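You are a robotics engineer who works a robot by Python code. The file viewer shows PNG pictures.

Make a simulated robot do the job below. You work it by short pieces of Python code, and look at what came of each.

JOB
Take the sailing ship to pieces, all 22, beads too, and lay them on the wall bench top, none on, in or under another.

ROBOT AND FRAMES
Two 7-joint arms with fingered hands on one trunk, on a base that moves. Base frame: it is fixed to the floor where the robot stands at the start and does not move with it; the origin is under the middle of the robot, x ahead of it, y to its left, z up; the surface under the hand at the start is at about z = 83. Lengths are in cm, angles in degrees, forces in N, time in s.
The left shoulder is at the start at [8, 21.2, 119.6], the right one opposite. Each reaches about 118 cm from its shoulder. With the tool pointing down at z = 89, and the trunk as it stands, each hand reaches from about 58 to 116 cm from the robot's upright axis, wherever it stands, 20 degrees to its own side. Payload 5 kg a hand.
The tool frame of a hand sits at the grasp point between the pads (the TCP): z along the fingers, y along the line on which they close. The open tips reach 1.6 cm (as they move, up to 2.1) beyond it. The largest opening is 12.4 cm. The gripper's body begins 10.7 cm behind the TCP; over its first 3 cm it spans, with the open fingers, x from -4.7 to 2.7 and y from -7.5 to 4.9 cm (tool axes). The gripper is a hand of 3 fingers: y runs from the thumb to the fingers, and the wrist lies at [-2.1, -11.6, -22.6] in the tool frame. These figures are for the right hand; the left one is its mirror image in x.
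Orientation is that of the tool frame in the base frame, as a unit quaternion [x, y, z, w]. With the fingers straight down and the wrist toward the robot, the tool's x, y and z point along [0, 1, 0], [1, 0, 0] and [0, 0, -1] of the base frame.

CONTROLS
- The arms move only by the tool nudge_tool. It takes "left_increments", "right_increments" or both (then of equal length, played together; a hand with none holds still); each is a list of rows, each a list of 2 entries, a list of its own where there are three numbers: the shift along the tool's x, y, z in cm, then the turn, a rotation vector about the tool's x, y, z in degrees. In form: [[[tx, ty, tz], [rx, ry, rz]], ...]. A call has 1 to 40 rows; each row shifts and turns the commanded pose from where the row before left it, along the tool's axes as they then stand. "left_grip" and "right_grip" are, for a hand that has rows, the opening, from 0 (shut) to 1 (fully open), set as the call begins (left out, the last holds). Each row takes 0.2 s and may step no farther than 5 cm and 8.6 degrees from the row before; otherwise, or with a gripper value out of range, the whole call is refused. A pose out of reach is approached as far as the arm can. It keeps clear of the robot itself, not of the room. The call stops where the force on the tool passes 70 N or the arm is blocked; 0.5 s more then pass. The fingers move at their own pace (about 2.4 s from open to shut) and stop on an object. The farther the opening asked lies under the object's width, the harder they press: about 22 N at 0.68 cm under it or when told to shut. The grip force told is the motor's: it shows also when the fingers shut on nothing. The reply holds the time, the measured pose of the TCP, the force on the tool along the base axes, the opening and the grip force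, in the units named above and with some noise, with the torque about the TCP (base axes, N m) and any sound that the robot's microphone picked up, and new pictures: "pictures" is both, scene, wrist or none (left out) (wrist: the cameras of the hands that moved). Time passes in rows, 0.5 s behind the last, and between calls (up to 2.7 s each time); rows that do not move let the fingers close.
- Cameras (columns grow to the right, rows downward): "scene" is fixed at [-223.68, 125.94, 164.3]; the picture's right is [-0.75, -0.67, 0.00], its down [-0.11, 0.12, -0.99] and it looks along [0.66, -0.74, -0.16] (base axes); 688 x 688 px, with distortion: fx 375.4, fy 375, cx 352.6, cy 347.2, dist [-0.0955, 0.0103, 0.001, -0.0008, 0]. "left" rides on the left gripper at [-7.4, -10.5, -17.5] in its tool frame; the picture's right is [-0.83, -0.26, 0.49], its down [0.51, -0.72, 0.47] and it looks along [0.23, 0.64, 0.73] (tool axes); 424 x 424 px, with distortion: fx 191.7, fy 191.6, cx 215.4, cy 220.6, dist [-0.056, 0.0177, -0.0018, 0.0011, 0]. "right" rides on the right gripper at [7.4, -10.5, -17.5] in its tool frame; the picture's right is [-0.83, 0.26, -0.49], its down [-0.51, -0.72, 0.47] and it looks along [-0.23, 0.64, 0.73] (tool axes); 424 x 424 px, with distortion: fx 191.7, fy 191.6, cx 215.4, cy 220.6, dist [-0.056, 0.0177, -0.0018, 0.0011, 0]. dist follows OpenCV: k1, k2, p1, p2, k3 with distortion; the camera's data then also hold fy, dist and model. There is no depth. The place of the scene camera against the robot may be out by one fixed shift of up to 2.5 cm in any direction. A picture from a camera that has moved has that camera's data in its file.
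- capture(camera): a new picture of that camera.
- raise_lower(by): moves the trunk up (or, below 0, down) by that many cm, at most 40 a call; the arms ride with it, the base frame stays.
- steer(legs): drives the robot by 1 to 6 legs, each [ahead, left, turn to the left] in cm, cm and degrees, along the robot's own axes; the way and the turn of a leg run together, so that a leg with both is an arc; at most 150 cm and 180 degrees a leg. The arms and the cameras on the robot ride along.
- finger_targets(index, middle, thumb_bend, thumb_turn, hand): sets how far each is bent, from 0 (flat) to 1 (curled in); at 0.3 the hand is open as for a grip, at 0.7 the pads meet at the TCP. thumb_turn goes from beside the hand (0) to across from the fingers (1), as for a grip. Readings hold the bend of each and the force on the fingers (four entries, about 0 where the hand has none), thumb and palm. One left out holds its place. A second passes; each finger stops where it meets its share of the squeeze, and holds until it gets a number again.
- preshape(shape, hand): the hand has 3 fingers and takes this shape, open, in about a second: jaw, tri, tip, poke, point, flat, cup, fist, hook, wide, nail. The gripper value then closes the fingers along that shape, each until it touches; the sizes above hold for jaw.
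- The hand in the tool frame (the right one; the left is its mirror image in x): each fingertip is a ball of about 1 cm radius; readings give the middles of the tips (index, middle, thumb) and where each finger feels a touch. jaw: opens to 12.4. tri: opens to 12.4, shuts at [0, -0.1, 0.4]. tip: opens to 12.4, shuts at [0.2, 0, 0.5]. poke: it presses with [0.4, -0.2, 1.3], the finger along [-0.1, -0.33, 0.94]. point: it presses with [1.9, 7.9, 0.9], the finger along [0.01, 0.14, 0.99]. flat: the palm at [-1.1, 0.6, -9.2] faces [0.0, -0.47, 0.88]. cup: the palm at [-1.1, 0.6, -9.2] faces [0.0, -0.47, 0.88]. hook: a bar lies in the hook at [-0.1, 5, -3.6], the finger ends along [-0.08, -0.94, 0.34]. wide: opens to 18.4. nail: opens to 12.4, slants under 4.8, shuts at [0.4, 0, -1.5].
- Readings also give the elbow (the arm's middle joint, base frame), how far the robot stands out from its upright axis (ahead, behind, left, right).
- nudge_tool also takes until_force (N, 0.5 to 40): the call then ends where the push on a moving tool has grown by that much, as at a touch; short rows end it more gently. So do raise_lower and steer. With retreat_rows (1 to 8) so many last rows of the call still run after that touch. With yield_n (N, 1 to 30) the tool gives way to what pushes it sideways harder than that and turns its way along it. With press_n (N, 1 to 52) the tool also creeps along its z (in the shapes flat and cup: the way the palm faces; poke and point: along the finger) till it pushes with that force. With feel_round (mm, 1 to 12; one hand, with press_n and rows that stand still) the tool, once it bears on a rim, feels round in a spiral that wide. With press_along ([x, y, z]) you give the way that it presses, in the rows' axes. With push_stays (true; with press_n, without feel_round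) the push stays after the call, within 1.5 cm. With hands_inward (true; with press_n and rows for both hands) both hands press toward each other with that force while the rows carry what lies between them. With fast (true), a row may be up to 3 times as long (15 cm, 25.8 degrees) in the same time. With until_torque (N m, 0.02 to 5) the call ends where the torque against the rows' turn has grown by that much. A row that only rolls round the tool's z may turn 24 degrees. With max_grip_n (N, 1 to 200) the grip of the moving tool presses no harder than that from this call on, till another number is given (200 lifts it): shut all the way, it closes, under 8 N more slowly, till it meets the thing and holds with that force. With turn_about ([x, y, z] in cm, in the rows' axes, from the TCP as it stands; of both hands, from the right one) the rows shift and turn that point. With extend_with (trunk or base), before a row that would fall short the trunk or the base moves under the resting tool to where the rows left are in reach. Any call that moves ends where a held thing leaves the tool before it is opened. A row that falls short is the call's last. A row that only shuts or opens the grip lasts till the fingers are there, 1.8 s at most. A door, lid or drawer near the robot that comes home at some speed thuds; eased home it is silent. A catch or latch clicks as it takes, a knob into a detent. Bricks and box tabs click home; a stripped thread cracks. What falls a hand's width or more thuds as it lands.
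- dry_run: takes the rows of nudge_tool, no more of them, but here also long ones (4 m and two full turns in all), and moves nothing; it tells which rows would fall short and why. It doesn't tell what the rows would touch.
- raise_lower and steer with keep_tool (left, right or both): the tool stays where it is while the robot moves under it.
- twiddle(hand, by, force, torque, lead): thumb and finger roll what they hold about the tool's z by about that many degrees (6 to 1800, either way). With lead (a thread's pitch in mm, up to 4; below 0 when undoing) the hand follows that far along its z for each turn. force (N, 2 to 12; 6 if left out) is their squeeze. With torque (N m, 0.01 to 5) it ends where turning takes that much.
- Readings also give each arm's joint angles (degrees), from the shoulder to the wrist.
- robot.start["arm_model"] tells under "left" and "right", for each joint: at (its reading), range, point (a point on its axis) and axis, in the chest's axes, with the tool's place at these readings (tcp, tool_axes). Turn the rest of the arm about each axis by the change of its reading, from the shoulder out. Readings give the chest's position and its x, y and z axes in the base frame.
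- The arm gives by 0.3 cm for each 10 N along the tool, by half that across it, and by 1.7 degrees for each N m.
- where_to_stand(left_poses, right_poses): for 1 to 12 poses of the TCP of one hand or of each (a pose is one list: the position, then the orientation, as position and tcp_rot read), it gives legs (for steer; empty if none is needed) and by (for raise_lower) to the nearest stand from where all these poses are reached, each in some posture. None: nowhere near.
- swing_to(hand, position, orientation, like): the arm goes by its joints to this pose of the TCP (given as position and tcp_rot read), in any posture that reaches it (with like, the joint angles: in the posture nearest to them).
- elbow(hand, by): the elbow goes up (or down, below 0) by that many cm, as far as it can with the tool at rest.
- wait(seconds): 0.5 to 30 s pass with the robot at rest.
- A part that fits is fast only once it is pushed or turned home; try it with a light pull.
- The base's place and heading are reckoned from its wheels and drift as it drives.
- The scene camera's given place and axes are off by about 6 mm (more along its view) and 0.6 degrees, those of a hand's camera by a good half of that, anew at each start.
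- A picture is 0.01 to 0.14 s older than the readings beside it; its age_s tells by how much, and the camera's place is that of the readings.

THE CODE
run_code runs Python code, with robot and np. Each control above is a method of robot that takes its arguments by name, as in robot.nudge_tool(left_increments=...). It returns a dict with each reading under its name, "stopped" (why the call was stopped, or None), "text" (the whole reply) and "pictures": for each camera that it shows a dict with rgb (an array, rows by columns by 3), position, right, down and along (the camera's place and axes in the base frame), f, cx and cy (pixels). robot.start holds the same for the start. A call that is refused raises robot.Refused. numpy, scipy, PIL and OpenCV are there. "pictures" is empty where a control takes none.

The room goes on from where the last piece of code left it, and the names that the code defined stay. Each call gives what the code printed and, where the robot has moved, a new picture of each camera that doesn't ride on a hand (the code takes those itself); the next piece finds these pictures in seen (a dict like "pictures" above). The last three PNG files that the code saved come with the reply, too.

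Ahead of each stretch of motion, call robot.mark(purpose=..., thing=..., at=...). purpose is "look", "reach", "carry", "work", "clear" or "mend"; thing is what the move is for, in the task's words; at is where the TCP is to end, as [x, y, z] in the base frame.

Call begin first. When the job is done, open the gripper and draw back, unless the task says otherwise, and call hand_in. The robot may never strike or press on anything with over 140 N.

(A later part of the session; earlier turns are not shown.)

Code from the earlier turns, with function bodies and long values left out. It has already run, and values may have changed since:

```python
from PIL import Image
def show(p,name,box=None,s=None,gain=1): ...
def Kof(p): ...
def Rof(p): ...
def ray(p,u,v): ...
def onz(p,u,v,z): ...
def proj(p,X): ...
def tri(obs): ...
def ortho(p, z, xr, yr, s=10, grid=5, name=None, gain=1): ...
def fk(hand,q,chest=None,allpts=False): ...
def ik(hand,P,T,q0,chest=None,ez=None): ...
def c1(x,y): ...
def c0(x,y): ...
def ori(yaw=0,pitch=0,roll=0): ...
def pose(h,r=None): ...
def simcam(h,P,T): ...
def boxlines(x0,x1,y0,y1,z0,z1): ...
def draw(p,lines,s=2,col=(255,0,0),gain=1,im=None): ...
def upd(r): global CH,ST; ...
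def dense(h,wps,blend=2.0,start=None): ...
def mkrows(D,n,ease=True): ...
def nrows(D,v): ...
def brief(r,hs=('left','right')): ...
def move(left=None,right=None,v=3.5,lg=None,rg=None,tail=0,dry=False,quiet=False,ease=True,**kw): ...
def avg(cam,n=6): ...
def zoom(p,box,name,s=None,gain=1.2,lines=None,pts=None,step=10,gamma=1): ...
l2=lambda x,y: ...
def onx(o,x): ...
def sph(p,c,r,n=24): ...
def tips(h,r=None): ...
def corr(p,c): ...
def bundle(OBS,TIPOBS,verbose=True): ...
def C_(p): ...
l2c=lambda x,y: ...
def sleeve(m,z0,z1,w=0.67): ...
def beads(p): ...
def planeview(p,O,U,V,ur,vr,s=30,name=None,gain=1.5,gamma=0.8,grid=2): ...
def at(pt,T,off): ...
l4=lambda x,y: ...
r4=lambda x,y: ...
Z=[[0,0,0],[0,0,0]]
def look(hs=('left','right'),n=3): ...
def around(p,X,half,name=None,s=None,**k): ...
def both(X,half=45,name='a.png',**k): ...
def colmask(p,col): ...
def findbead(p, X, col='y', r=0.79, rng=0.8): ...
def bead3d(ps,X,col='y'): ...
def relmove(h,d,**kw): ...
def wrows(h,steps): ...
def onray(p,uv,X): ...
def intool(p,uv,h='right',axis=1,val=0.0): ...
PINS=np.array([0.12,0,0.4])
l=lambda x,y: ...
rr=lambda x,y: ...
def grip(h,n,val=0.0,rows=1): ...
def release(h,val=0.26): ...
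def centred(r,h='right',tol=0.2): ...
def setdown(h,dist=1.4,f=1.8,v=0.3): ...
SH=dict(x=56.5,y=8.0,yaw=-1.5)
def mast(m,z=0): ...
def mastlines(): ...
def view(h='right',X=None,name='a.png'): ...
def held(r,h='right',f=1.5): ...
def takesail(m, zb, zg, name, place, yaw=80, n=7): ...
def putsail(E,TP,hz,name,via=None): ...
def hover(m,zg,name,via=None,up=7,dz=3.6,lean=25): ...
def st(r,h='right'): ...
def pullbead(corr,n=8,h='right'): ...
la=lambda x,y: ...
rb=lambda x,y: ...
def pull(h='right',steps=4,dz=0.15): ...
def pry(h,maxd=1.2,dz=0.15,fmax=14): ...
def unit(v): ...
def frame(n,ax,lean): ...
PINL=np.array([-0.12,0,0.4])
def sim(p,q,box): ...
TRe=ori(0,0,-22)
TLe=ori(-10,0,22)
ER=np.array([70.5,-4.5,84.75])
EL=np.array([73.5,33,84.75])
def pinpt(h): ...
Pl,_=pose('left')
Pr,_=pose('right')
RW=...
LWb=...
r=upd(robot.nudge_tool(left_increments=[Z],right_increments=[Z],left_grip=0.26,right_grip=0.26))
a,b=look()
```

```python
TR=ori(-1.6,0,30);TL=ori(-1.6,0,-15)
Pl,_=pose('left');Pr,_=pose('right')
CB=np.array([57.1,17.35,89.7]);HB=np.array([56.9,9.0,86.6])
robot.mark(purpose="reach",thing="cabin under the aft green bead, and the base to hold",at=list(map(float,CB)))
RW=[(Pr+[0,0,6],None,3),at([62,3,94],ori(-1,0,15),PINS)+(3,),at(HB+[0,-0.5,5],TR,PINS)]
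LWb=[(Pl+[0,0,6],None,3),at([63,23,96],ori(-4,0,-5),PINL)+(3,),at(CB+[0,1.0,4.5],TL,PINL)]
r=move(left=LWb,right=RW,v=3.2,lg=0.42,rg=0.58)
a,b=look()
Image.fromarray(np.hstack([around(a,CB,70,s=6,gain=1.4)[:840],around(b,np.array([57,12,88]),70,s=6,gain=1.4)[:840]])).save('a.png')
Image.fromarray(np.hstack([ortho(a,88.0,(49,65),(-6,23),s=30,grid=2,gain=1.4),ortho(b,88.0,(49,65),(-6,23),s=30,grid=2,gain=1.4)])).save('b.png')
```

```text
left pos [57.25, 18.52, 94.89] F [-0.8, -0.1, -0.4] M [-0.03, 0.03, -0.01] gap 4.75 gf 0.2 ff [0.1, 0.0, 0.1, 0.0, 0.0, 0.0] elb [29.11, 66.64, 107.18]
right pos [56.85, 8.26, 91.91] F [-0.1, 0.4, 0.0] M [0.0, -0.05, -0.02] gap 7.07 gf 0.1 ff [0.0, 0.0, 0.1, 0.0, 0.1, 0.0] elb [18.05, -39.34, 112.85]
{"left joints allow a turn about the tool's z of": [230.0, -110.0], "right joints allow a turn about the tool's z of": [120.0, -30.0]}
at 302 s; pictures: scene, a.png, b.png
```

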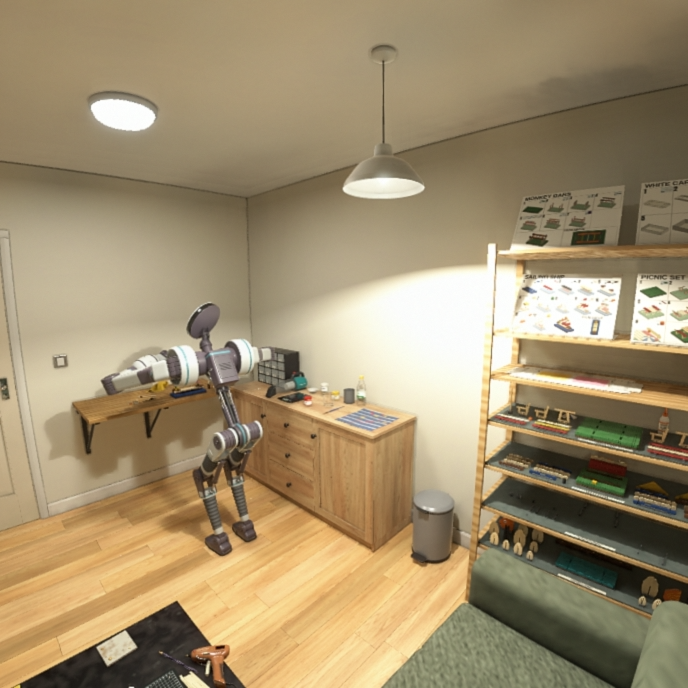

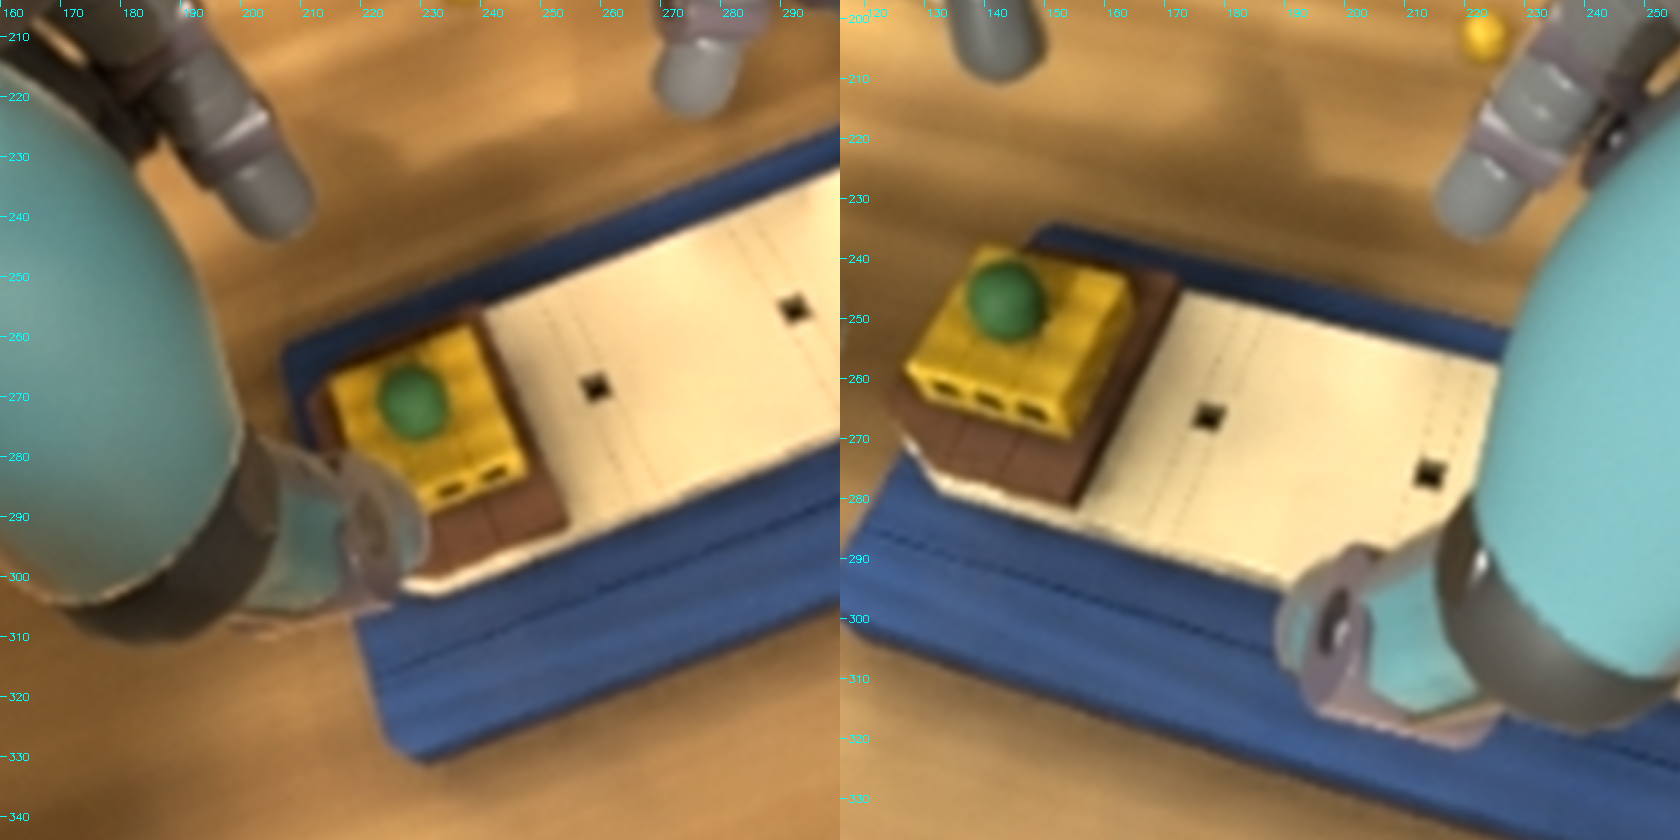

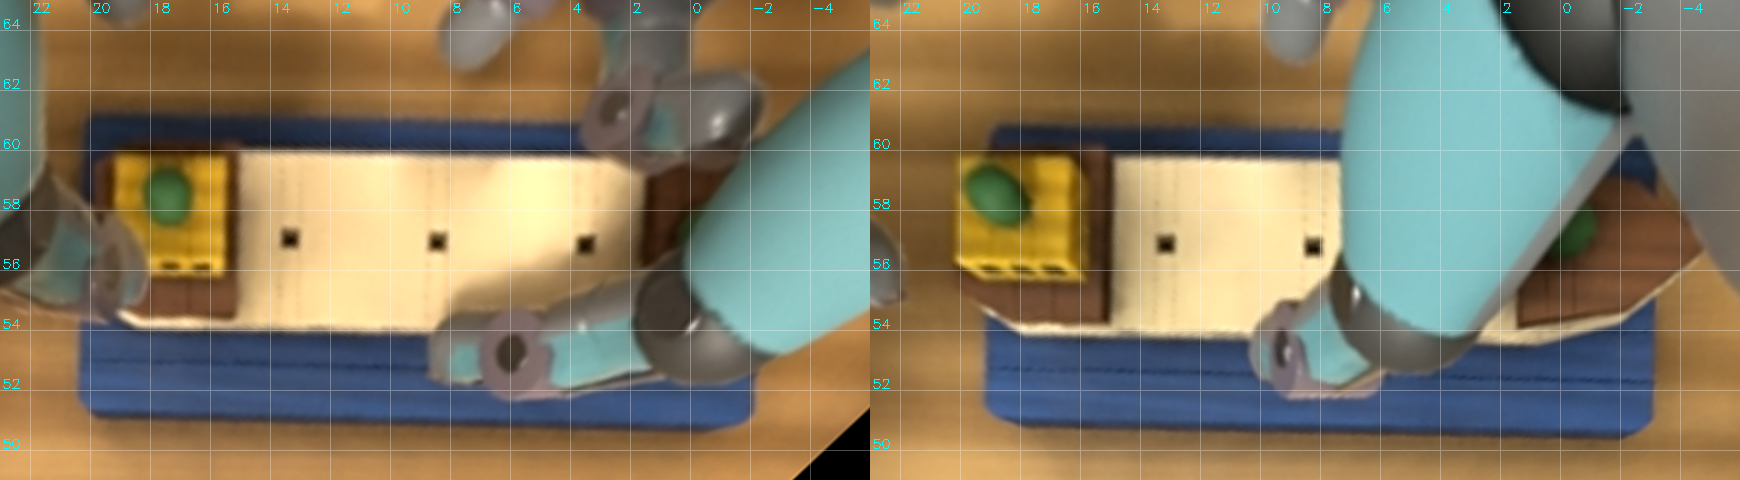

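```python
for z in (89.9,90.15):
    print(z,[onz(a,*u,z).round(2) for u in ((214.5,267.7),(238.5,257.7),(246.5,279.3))],[onz(b,*u,z).round(2) for u in ((139.5,238),(163,243),(153.5,263),(127,257.5))])
print('bottom',onz(a,247.3,282.7,88.5),onz(b,154.5,269.5,88.5),onz(b,129.5,262.8,88.5))
print(tri([(a,238.5,257.7),(b,163,243)]),tri([(a,214.5,267.7),(b,139.5,238)]),tri([(a,247.3,282.7),(b,154.5,269.5)]),tri([(a,259.3,268.4),(b,177.3,266.4)]),tri([(a,292.4,255.3),(b,214.2,276)]))
g2=bead3d([a,b],np.array([57.1,17.35,90.9]),'g')
Image.fromarray(np.hstack([ortho(a,85.4,(49,65),(-6,23),s=30,grid=2,gain=1.4),ortho(b,85.4,(49,65),(-6,23),s=30,grid=2,gain=1.4)])).save('b.png')
```

```text
89.9 [array([58.84, 18.99, 89.9 ]), array([58.85, 15.43, 89.9 ]), array([55.64, 15.6 , 89.9 ])] [array([58.62, 18.9 , 89.9 ]), array([58.68, 15.55, 89.9 ]), array([55.71, 15.47, 89.9 ]), array([55.56, 18.96, 89.9 ])]
90.15 [array([58.71, 18.96, 90.15]), array([58.73, 15.44, 90.15]), array([55.55, 15.61, 90.15])] [array([58.48, 18.74, 90.15]), array([58.53, 15.43, 90.15]), array([55.6 , 15.36, 90.15]), array([55.45, 18.8 , 90.15])]
bottom [55.69 15.65 88.5 ] [55.52 15.61 88.5 ] [55.56 19.13 88.5 ]
(array([58.64, 15.45, 90.13]), [array([0.2, 0.6]), array([ 0.3, -0.6])]) (array([58.83, 19.02, 89.73]), [array([0.2, 0.6]), array([ 0.3, -0.6])]) (array([55.65, 15.66, 88.39]), [array([0.2, 0.6]), array([ 0.3, -0.6])]) (array([57.15, 13.3 , 87.6 ]), [array([0.2, 0.6]), array([ 0.2, -0.6])]) (array([57.07,  8.28, 87.54]), [array([0.2, 0.5]), array([ 0.2, -0.6])])
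bead [57.16 17.28 90.61] shift [ 0.06 -0.07 -0.29] [array([0.2, 0.6]), array([ 0.3, -0.6])] [np.float64(1.55), np.float64(2.0)]
at 302 s; pictures: b.png
```

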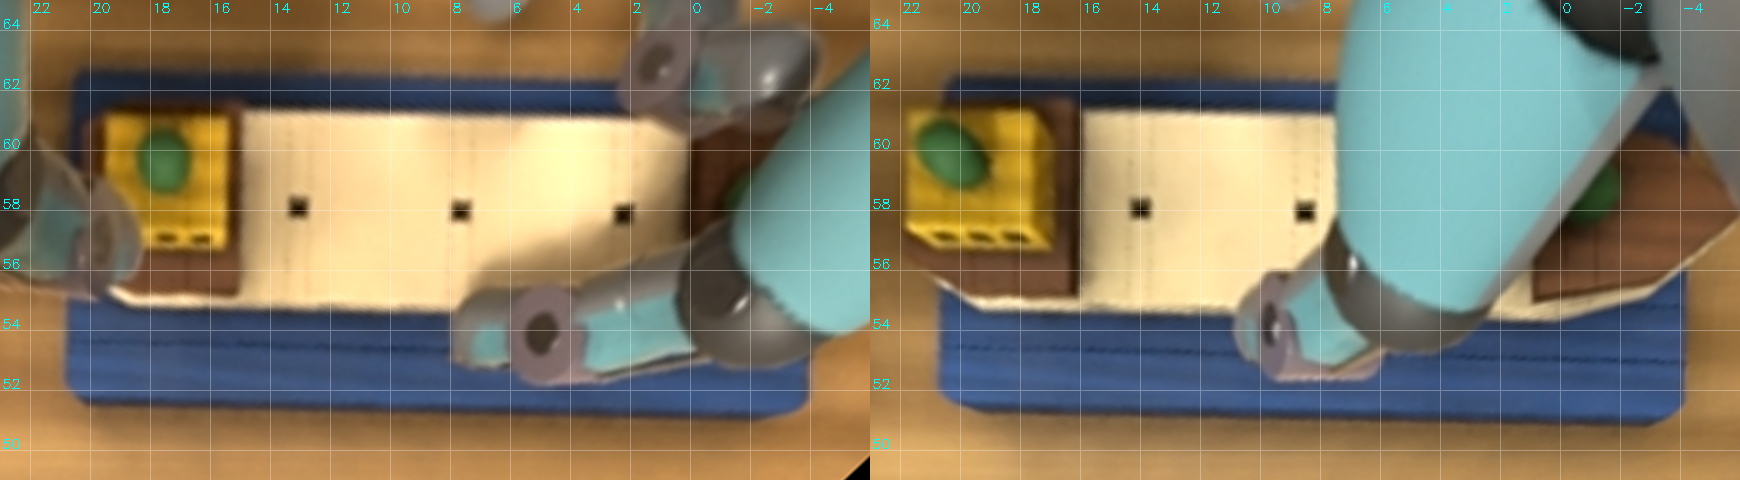

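```python
SH.update(x=56.9,y=8.35,yaw=-1.3)
TL=ori(-1.0,0,-15)
CB=np.array([57.12,17.28,89.62]);HB=np.array([56.85,9.0,86.6])
r=move(left=[at(CB,TL,PINL)],right=[at(HB+[0,0,0.5],TR,PINS)],v=1.2,until_force=3)
robot.mark(purpose="work",thing="aft green bead, lifted loose by the cabin",at=list(map(float,CB+[0,0,0.5])))
r=setdown('right',1.2,f=7,v=0.2)
print(tips('right'),tips('left'))
a,b=look()
Image.fromarray(np.hstack([around(a,CB,60,s=7,gain=1.4)[:840],around(b,np.array([57,13,88]),60,s=7,gain=1.4)[:840]])).save('a.png')
```

```text
left pos [57.08, 17.55, 89.86] F [-0.2, 0.9, 0.6] M [-0.01, -0.01, -0.01] gap 4.75 gf 0.0 ff [0.1, 0.1, 0.1, 0.0, 0.0, 0.0] elb [28.58, 65.72, 104.32]
right pos [56.87, 8.73, 87.42] F [-0.3, 0.6, 0.4] M [0.02, -0.01, 0.03] gap 7.07 gf 0.0 ff [0.0, 0.1, 0.1, 0.0, 0.0, 0.0] elb [18.04, -39.27, 110.78]
{"left joints allow a turn about the tool's z of": [230.0, -110.0], "right joints allow a turn about the tool's z of": [120.0, -30.0]}
STOPPED: stopped in row 6 (right hand): the force on the tool changed by as much as was asked; the commanded pose now lies on the row's line, as far along as the tool got
right pos [56.98, 8.56, 87.16] F [0.2, -0.3, 0.9] M [0.02, 0.05, 0.0] gap 7.09 gf 0.0 ff [0.1, 0.2, 0.1, 0.1, 0.7, 0.0] elb [18.25, -39.09, 110.67]
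{'right_touch': [None, None, [-0.7, -5.12, 1.5]], "right joints allow a turn about the tool's z of": [120.0, -30.0], 'stopped in row 6 (right hand)': "the force on the tool changed by as much as was asked; the commanded pose now lies on the row's line, as far along as the tool got"}
[[61.47  8.7  86.77]
 [56.37  4.76 91.49]
 [52.28  8.96 86.82]] [[60.62 17.37 89.36]
 [56.74 20.28 95.12]
 [53.37 17.54 89.44]]
at 306 s; pictures: scene, a.png
```

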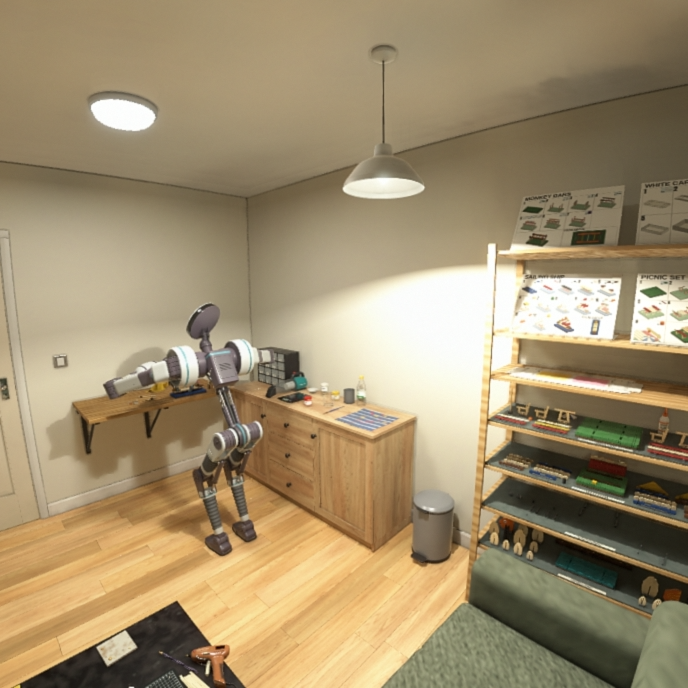

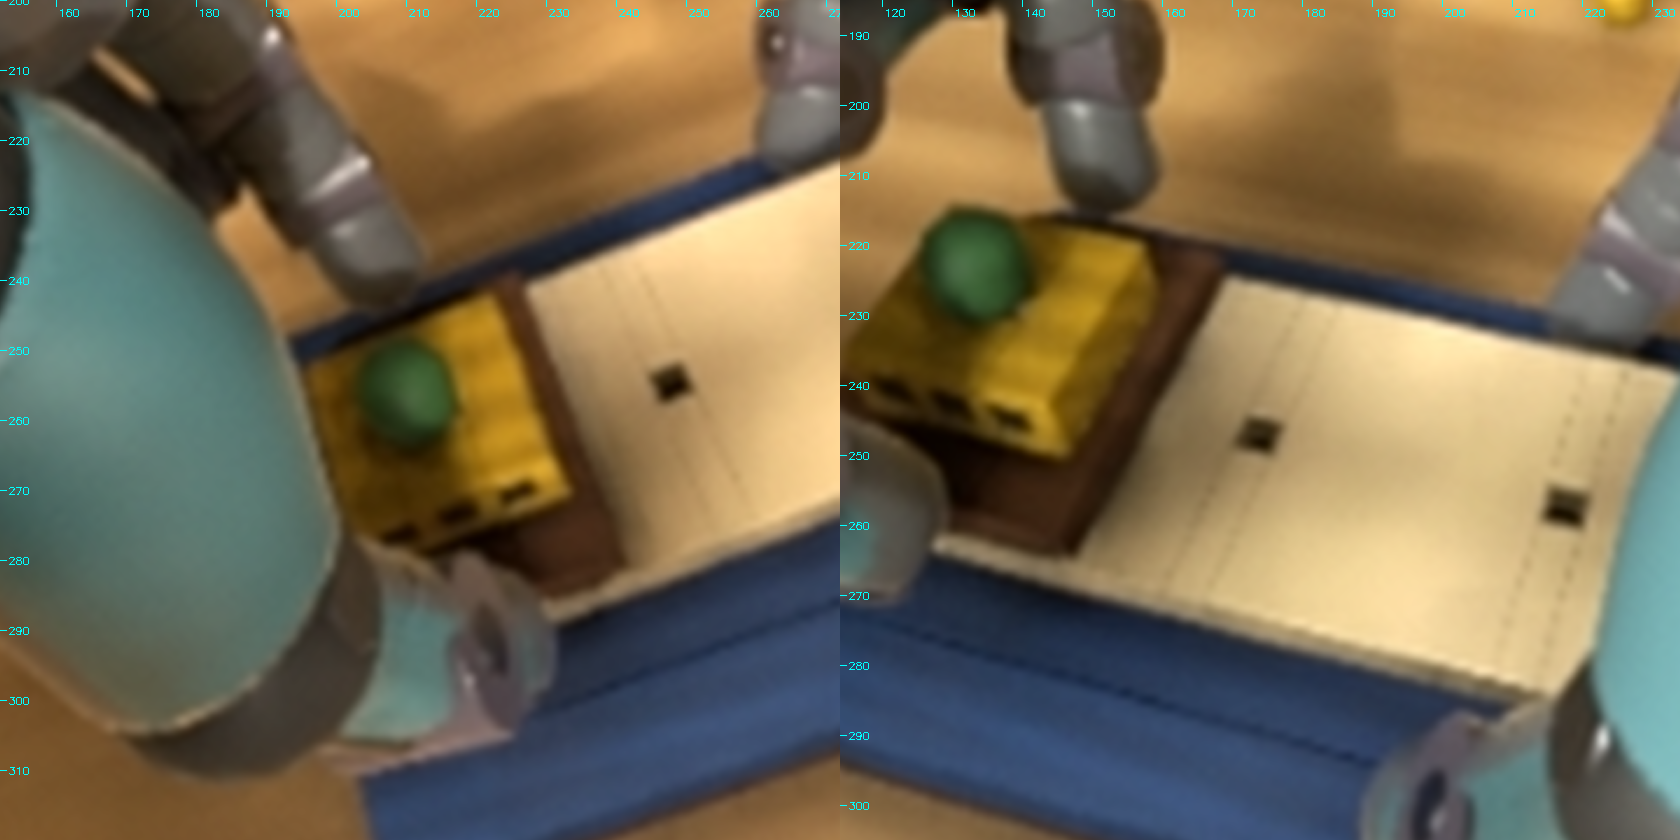

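```python
r=upd(robot.nudge_tool(left_increments=wrows('left',[[0.05,-0.1,0.15]]),right_increments=wrows('right',[[0,0,-0.25]])));brief(r)
r=grip('left',13)
if not held(r,'left'): r=upd(robot.nudge_tool(left_increments=[Z]*3));brief(r,['left'])
print(tips('left'),r['right_ft_force'])
a,b=look()
Image.fromarray(np.hstack([around(a,CB,42,s=10,gain=1.4)[:840],around(b,CB,42,s=10,gain=1.4)[:840]])).save('a.png')
```

```text
left pos [57.2, 17.31, 89.99] F [-0.1, 0.2, 0.0] M [0.01, 0.01, 0.02] gap 4.75 gf 0.0 ff [0.0, 0.0, 0.0, 0.0, 0.1, 0.1] elb [29.02, 66.0, 104.49]
right pos [56.94, 8.56, 87.14] F [-0.6, -1.8, 6.0] M [-0.01, 0.1, 0.05] gap 7.1 gf 0.1 ff [1.9, 0.0, 0.0, 0.0, 4.2, 0.0] elb [18.25, -39.09, 110.67]
{'right_touch': [[-0.69, 4.86, 1.49], None, [-0.68, -5.04, 1.52]], "left joints allow a turn about the tool's z of": [230.0, -110.0], "right joints allow a turn about the tool's z of": [120.0, -30.0]}
left pos [57.03, 17.59, 89.98] F [0.5, -0.2, 1.6] M [-0.01, -0.02, 0.0] gap 2.98 gf 12.6 ff [7.8, 0.0, 0.1, 0.0, 7.1, 0.0] elb [29.02, 66.0, 104.49]
{'left_mean force': [0.07, -0.05, 0.47], 'left_touch': [[0.55, 2.72, 1.54], None, [0.78, -2.89, 1.42]], 'right_mean force': [1.21, -1.83, 5.96], 'right_touch': [[-0.71, 4.88, 1.54], None, [-0.71, -5.08, 1.56]], "left joints allow a turn about the tool's z of": [230.0, -110.0]}
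[[-0.08, 2.51, 0.53], [1.29, -0.41, -5.9], [-0.04, -2.71, 0.36]]
[[59.54 17.33 89.49]
 [56.66 20.35 95.35]
 [54.32 17.51 89.64]] [1.1, -1.1, 6.1]
at 308 s; pictures: scene, a.png
```

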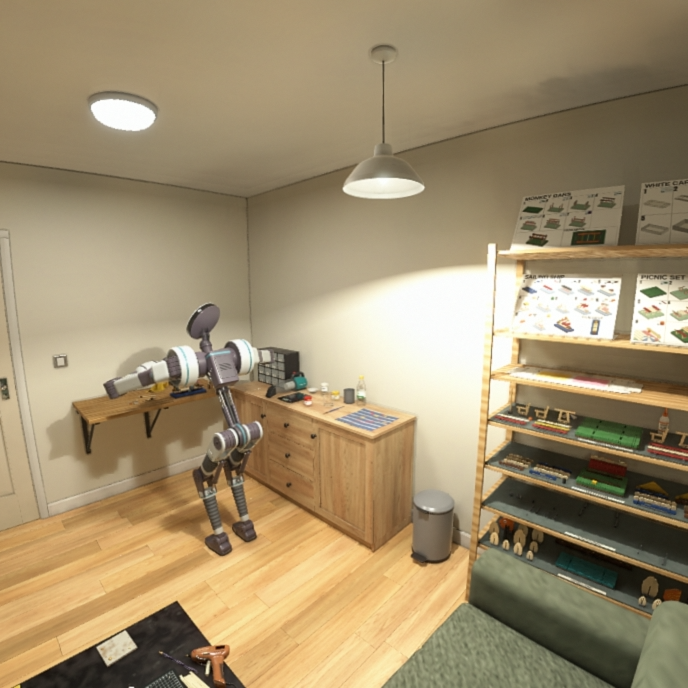

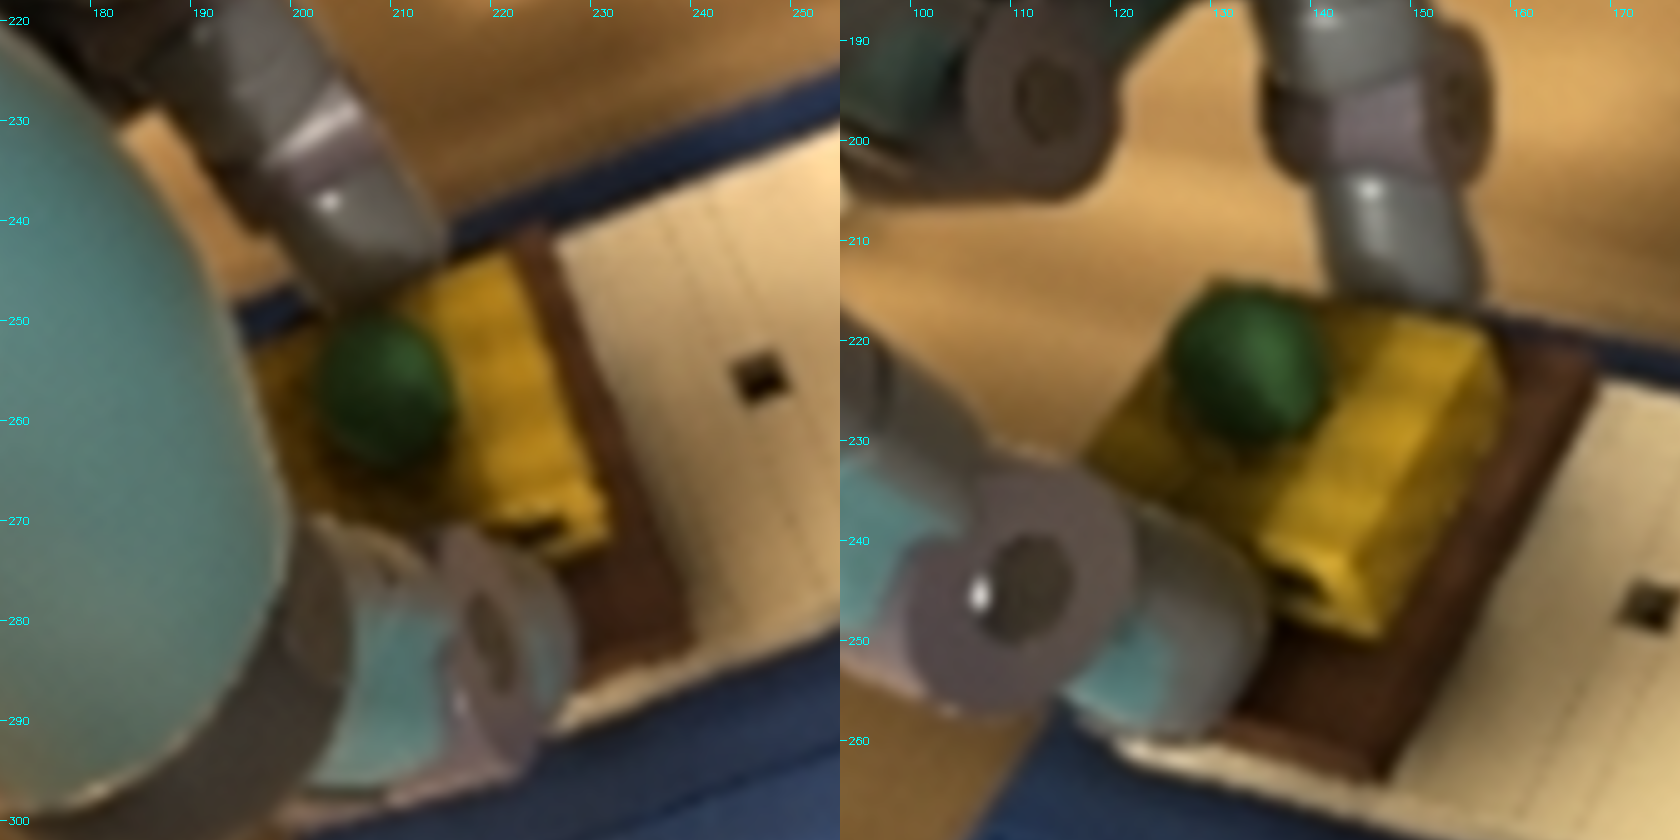

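```python
r=upd(robot.nudge_tool(left_increments=wrows('left',[[0,0,0.1]]),left_grip=0,max_grip_n=17));st(r,'left')
print(pry('left',maxd=1.0,dz=0.13,fmax=13))
a,b=look()
Image.fromarray(np.hstack([around(a,CB,42,s=10,gain=1.4)[:840],around(b,CB,42,s=10,gain=1.4)[:840]])).save('a.png')
```

```text
z 90.03 F [1.3, -0.5, -2.1] ff 15.6 14.3 touch [[0.52, 2.7, 1.55], None, [0.86, -2.94, 1.54]] tips [-0.08, 2.51, 0.53] [-0.02, -2.56, 0.32] None None
0.13 z 90.02 F [-0.4, 0.3, -6.3] other [-0.2, -1.4, 7.1] ff [14.1, 0.0, 0.0, 0.0, 14.4, 0.1] [[0.58, 2.67, 1.45], None, [0.79, -2.86, 1.45]] None None
0.26 z 90.47 F [-0.5, -0.2, -0.9] other [-0.7, 0.1, 6.4] ff [14.9, 0.1, 0.0, 0.1, 14.7, 0.0] [[0.62, 2.68, 1.47], None, [0.88, -2.92, 1.54]] pop None
pop
at 310 s; pictures: scene, a.png
```

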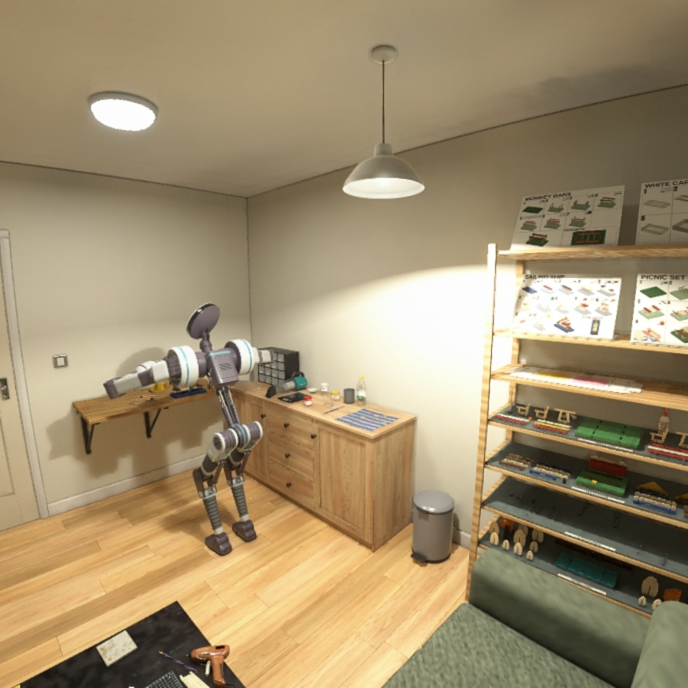

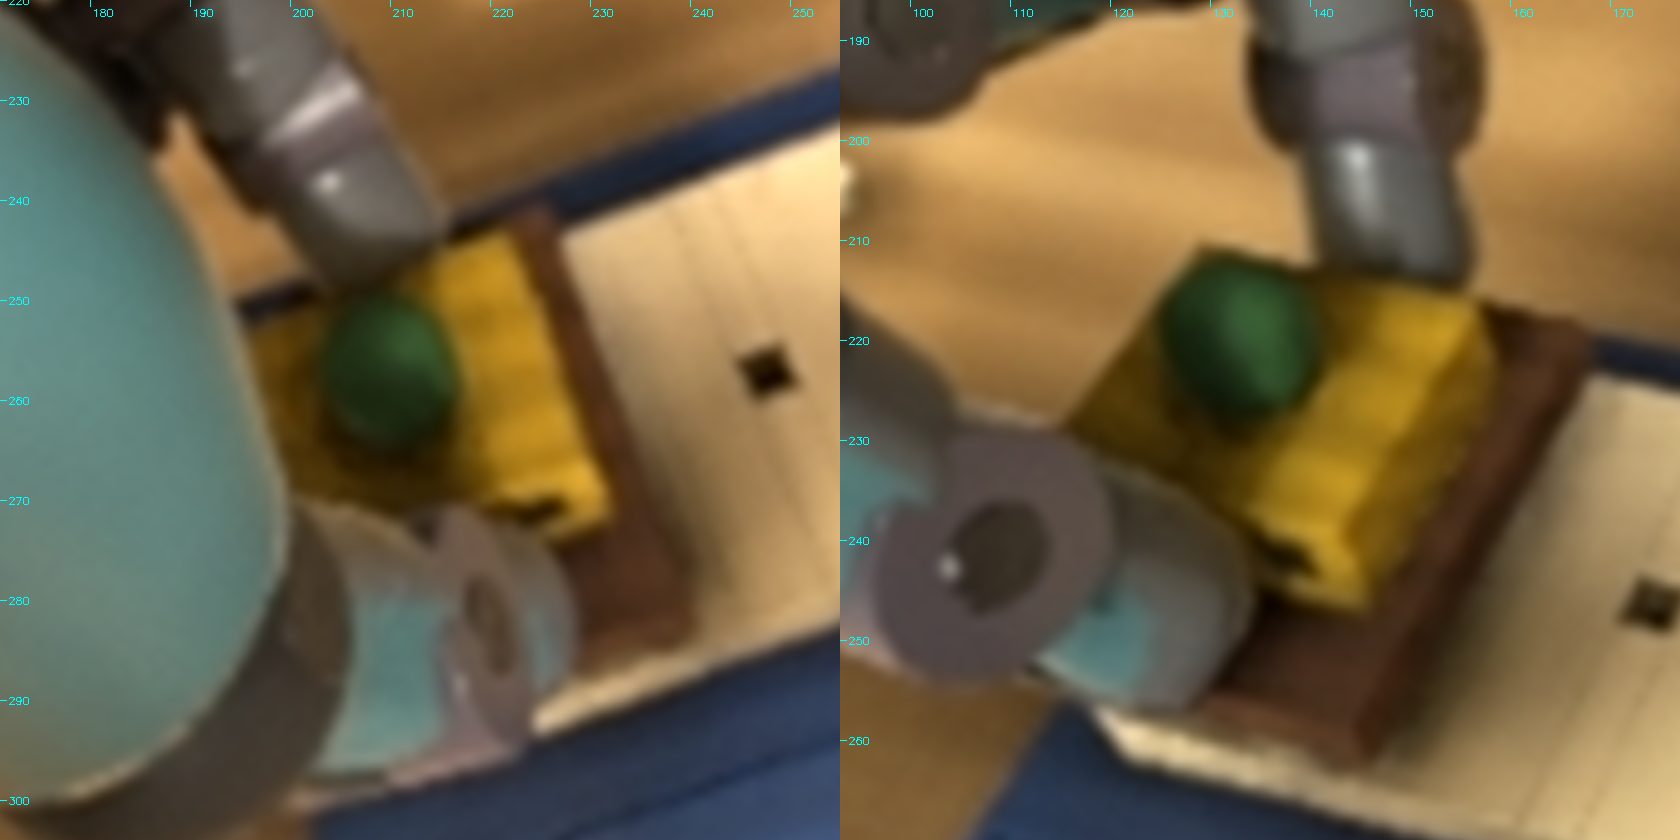

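```python
r=upd(robot.nudge_tool(left_increments=wrows('left',[[0,0,-0.17]]*2)));st(r,'left')
r=release('left',0.33);st(r,'left')
TL0=ori(-1,0,0);TRf=ori(-1.3,0,15)
G2=np.array([57.12,17.28,90.8]);G1=mast('g1',89.3)
robot.mark(purpose="reach",thing="aft green bead",at=list(map(float,G2+[0,0,0.8])))
Pl,_=pose('left');Pr,_=pose('right')
r=move(left=[(Pl+[0,0,1.2],None,0.5),(G2+[0,0.1,2.0],TL0)],right=[(Pr+[0,0,4],None,2),at(G1+[0,-0.5,4.5],TRf,PINS)],v=1.8)
a,b=look()
Image.fromarray(np.hstack([around(a,G2,42,s=10,gain=1.4,pts=[G2])[:840],around(b,G1,42,s=10,gain=1.4,pts=[G1])[:840]])).save('a.png')
Image.fromarray(np.hstack([ortho(a,88.5,(51,63),(-6,8),s=55,grid=1,gain=1.6),ortho(b,88.5,(51,63),(-6,8),s=55,grid=1,gain=1.6)])).save('b.png')
```

```text
z 89.91 F [-1.1, -1.0, 0.0] ff 13.4 13.7 touch [[0.56, 2.57, 1.5], None, [0.79, -2.88, 1.51]] tips [-0.13, 2.4, 0.48] [0.03, -2.59, 0.29] None None
  z 89.9 F [-0.5, -0.6, -0.1] ff 0.0 0.1 touch None tips [-0.03, 3.05, 0.52] [-0.04, -3.27, 0.31] None None
STOPPED: stopped in row 3 (right hand): the held thing left the tool; the commanded pose is now the measured one
left pos [57.11, 17.33, 90.69] F [-0.3, -0.3, -0.2] M [0.01, -0.01, 0.0] gap 4.12 gf 0.0 ff [0.1, 0.0, 0.0, 0.0, 0.0, 0.0] elb [28.79, 65.74, 104.51]
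right pos [57.01, 8.85, 87.91] F [-0.4, -0.3, 0.5] M [-0.02, 0.02, 0.01] gap 7.12 gf 0.0 ff [0.0, 0.1, 0.0, 0.0, 0.0, 0.1] elb [17.95, -38.75, 110.57]
{"left joints allow a turn about the tool's z of": [230.0, -100.0], "right joints allow a turn about the tool's z of": [120.0, -30.0], 'stopped in row 3 (right hand)': 'the held thing left the tool; the commanded pose is now the measured one'}
at 312 s; pictures: scene, a.png, b.png
```

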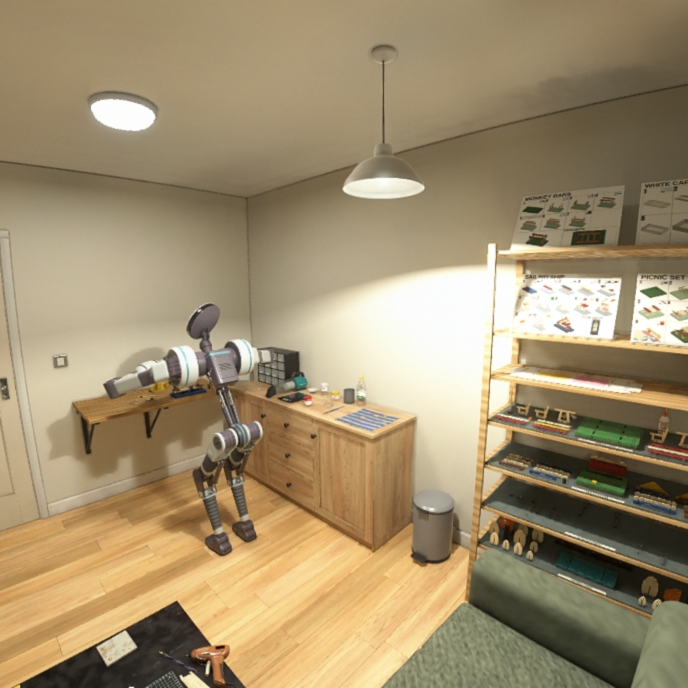

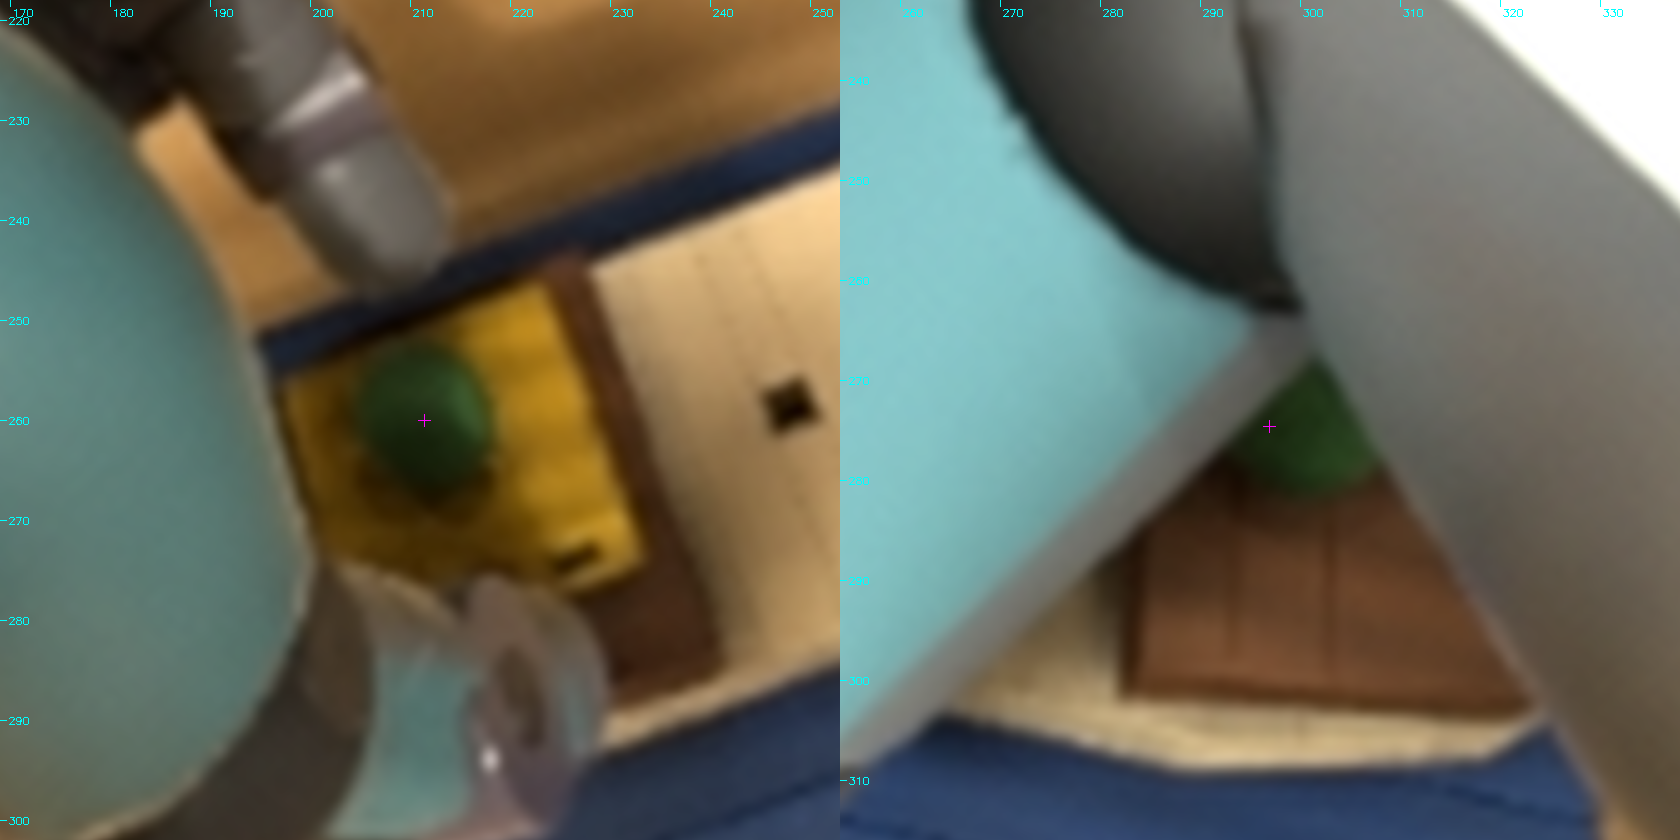

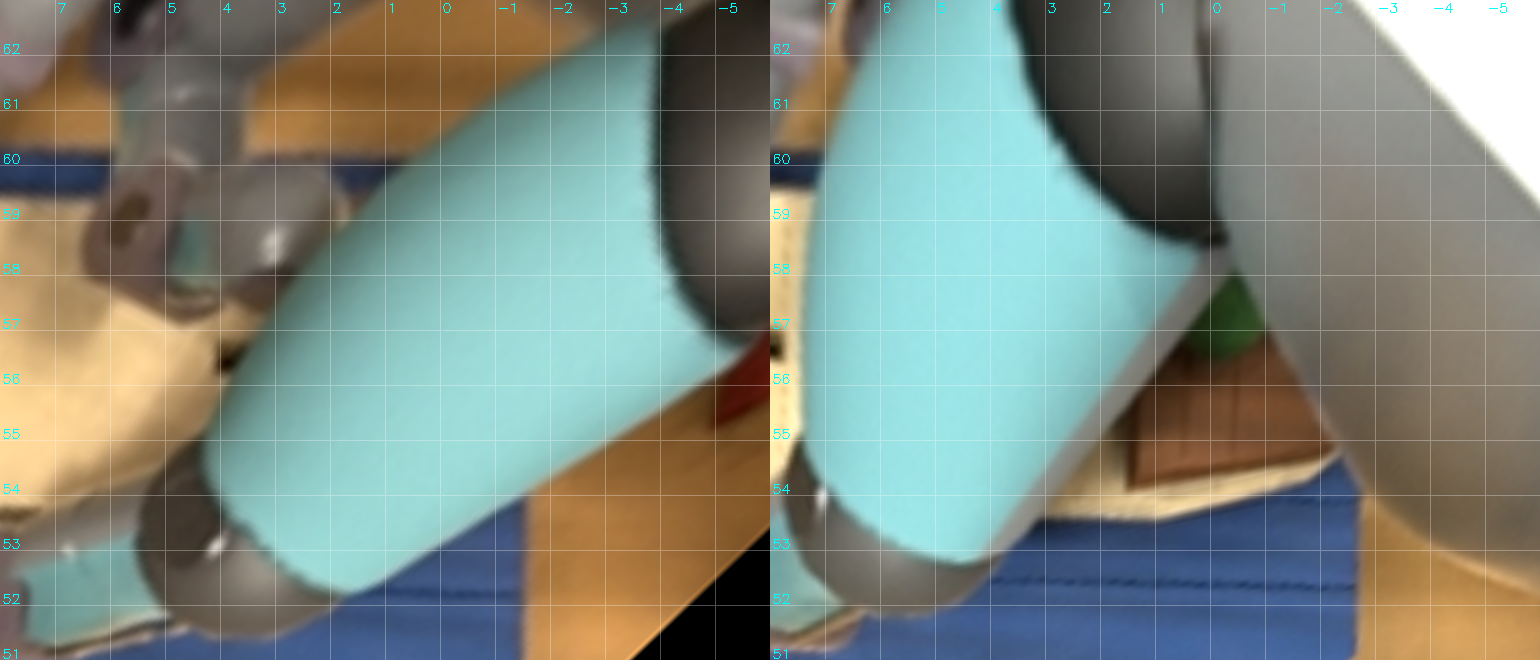

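```python
Pl,_=pose('left');Pr,_=pose('right')
r=move(left=[(G2+[0.05,0.12,0.85],TL0)],right=[(Pr+[0,0,3.3],None,2),at(G1+[0,-0.5,4.5],TRf,PINS)],v=2.2,lg=0.24,rg=0.45)
a,b=look()
uv,s=findbead(a,G2,'g');print(uv,s,intool(a,uv,'left',1,-0.05))
Image.fromarray(np.hstack([around(a,G2,42,s=10,gain=1.4,pts=[G2])[:840],around(b,G1,42,s=10,gain=1.4,pts=[G1])[:840]])).save('a.png')
Image.fromarray(np.hstack([ortho(a,88.5,(51,63),(-6,8),s=55,grid=1,gain=1.6),ortho(b,88.5,(51,63),(-6,8),s=55,grid=1,gain=1.6)])).save('b.png')
```

```text
left pos [57.15, 17.48, 91.66] F [-0.1, 0.0, 0.0] M [0.06, -0.02, 0.02] gap 2.93 gf 0.0 ff [0.0, 0.1, 0.0, 0.1, 0.1, 0.0] elb [32.47, 61.45, 108.29]
right pos [56.55, -0.38, 94.16] F [-0.2, 0.7, 0.0] M [-0.02, -0.02, 0.01] gap 5.68 gf 0.0 ff [0.0, 0.0, 0.0, 0.1, 0.1, 0.1] elb [15.58, -41.38, 115.76]
{"left joints allow a turn about the tool's z of": [230.0, -100.0], "right joints allow a turn about the tool's z of": [120.0, -210.0]}
[214.85 263.28] 1.4549792049752472 [ 0.   -0.05  1.1 ]
at 314 s; pictures: scene, a.png, b.png
```

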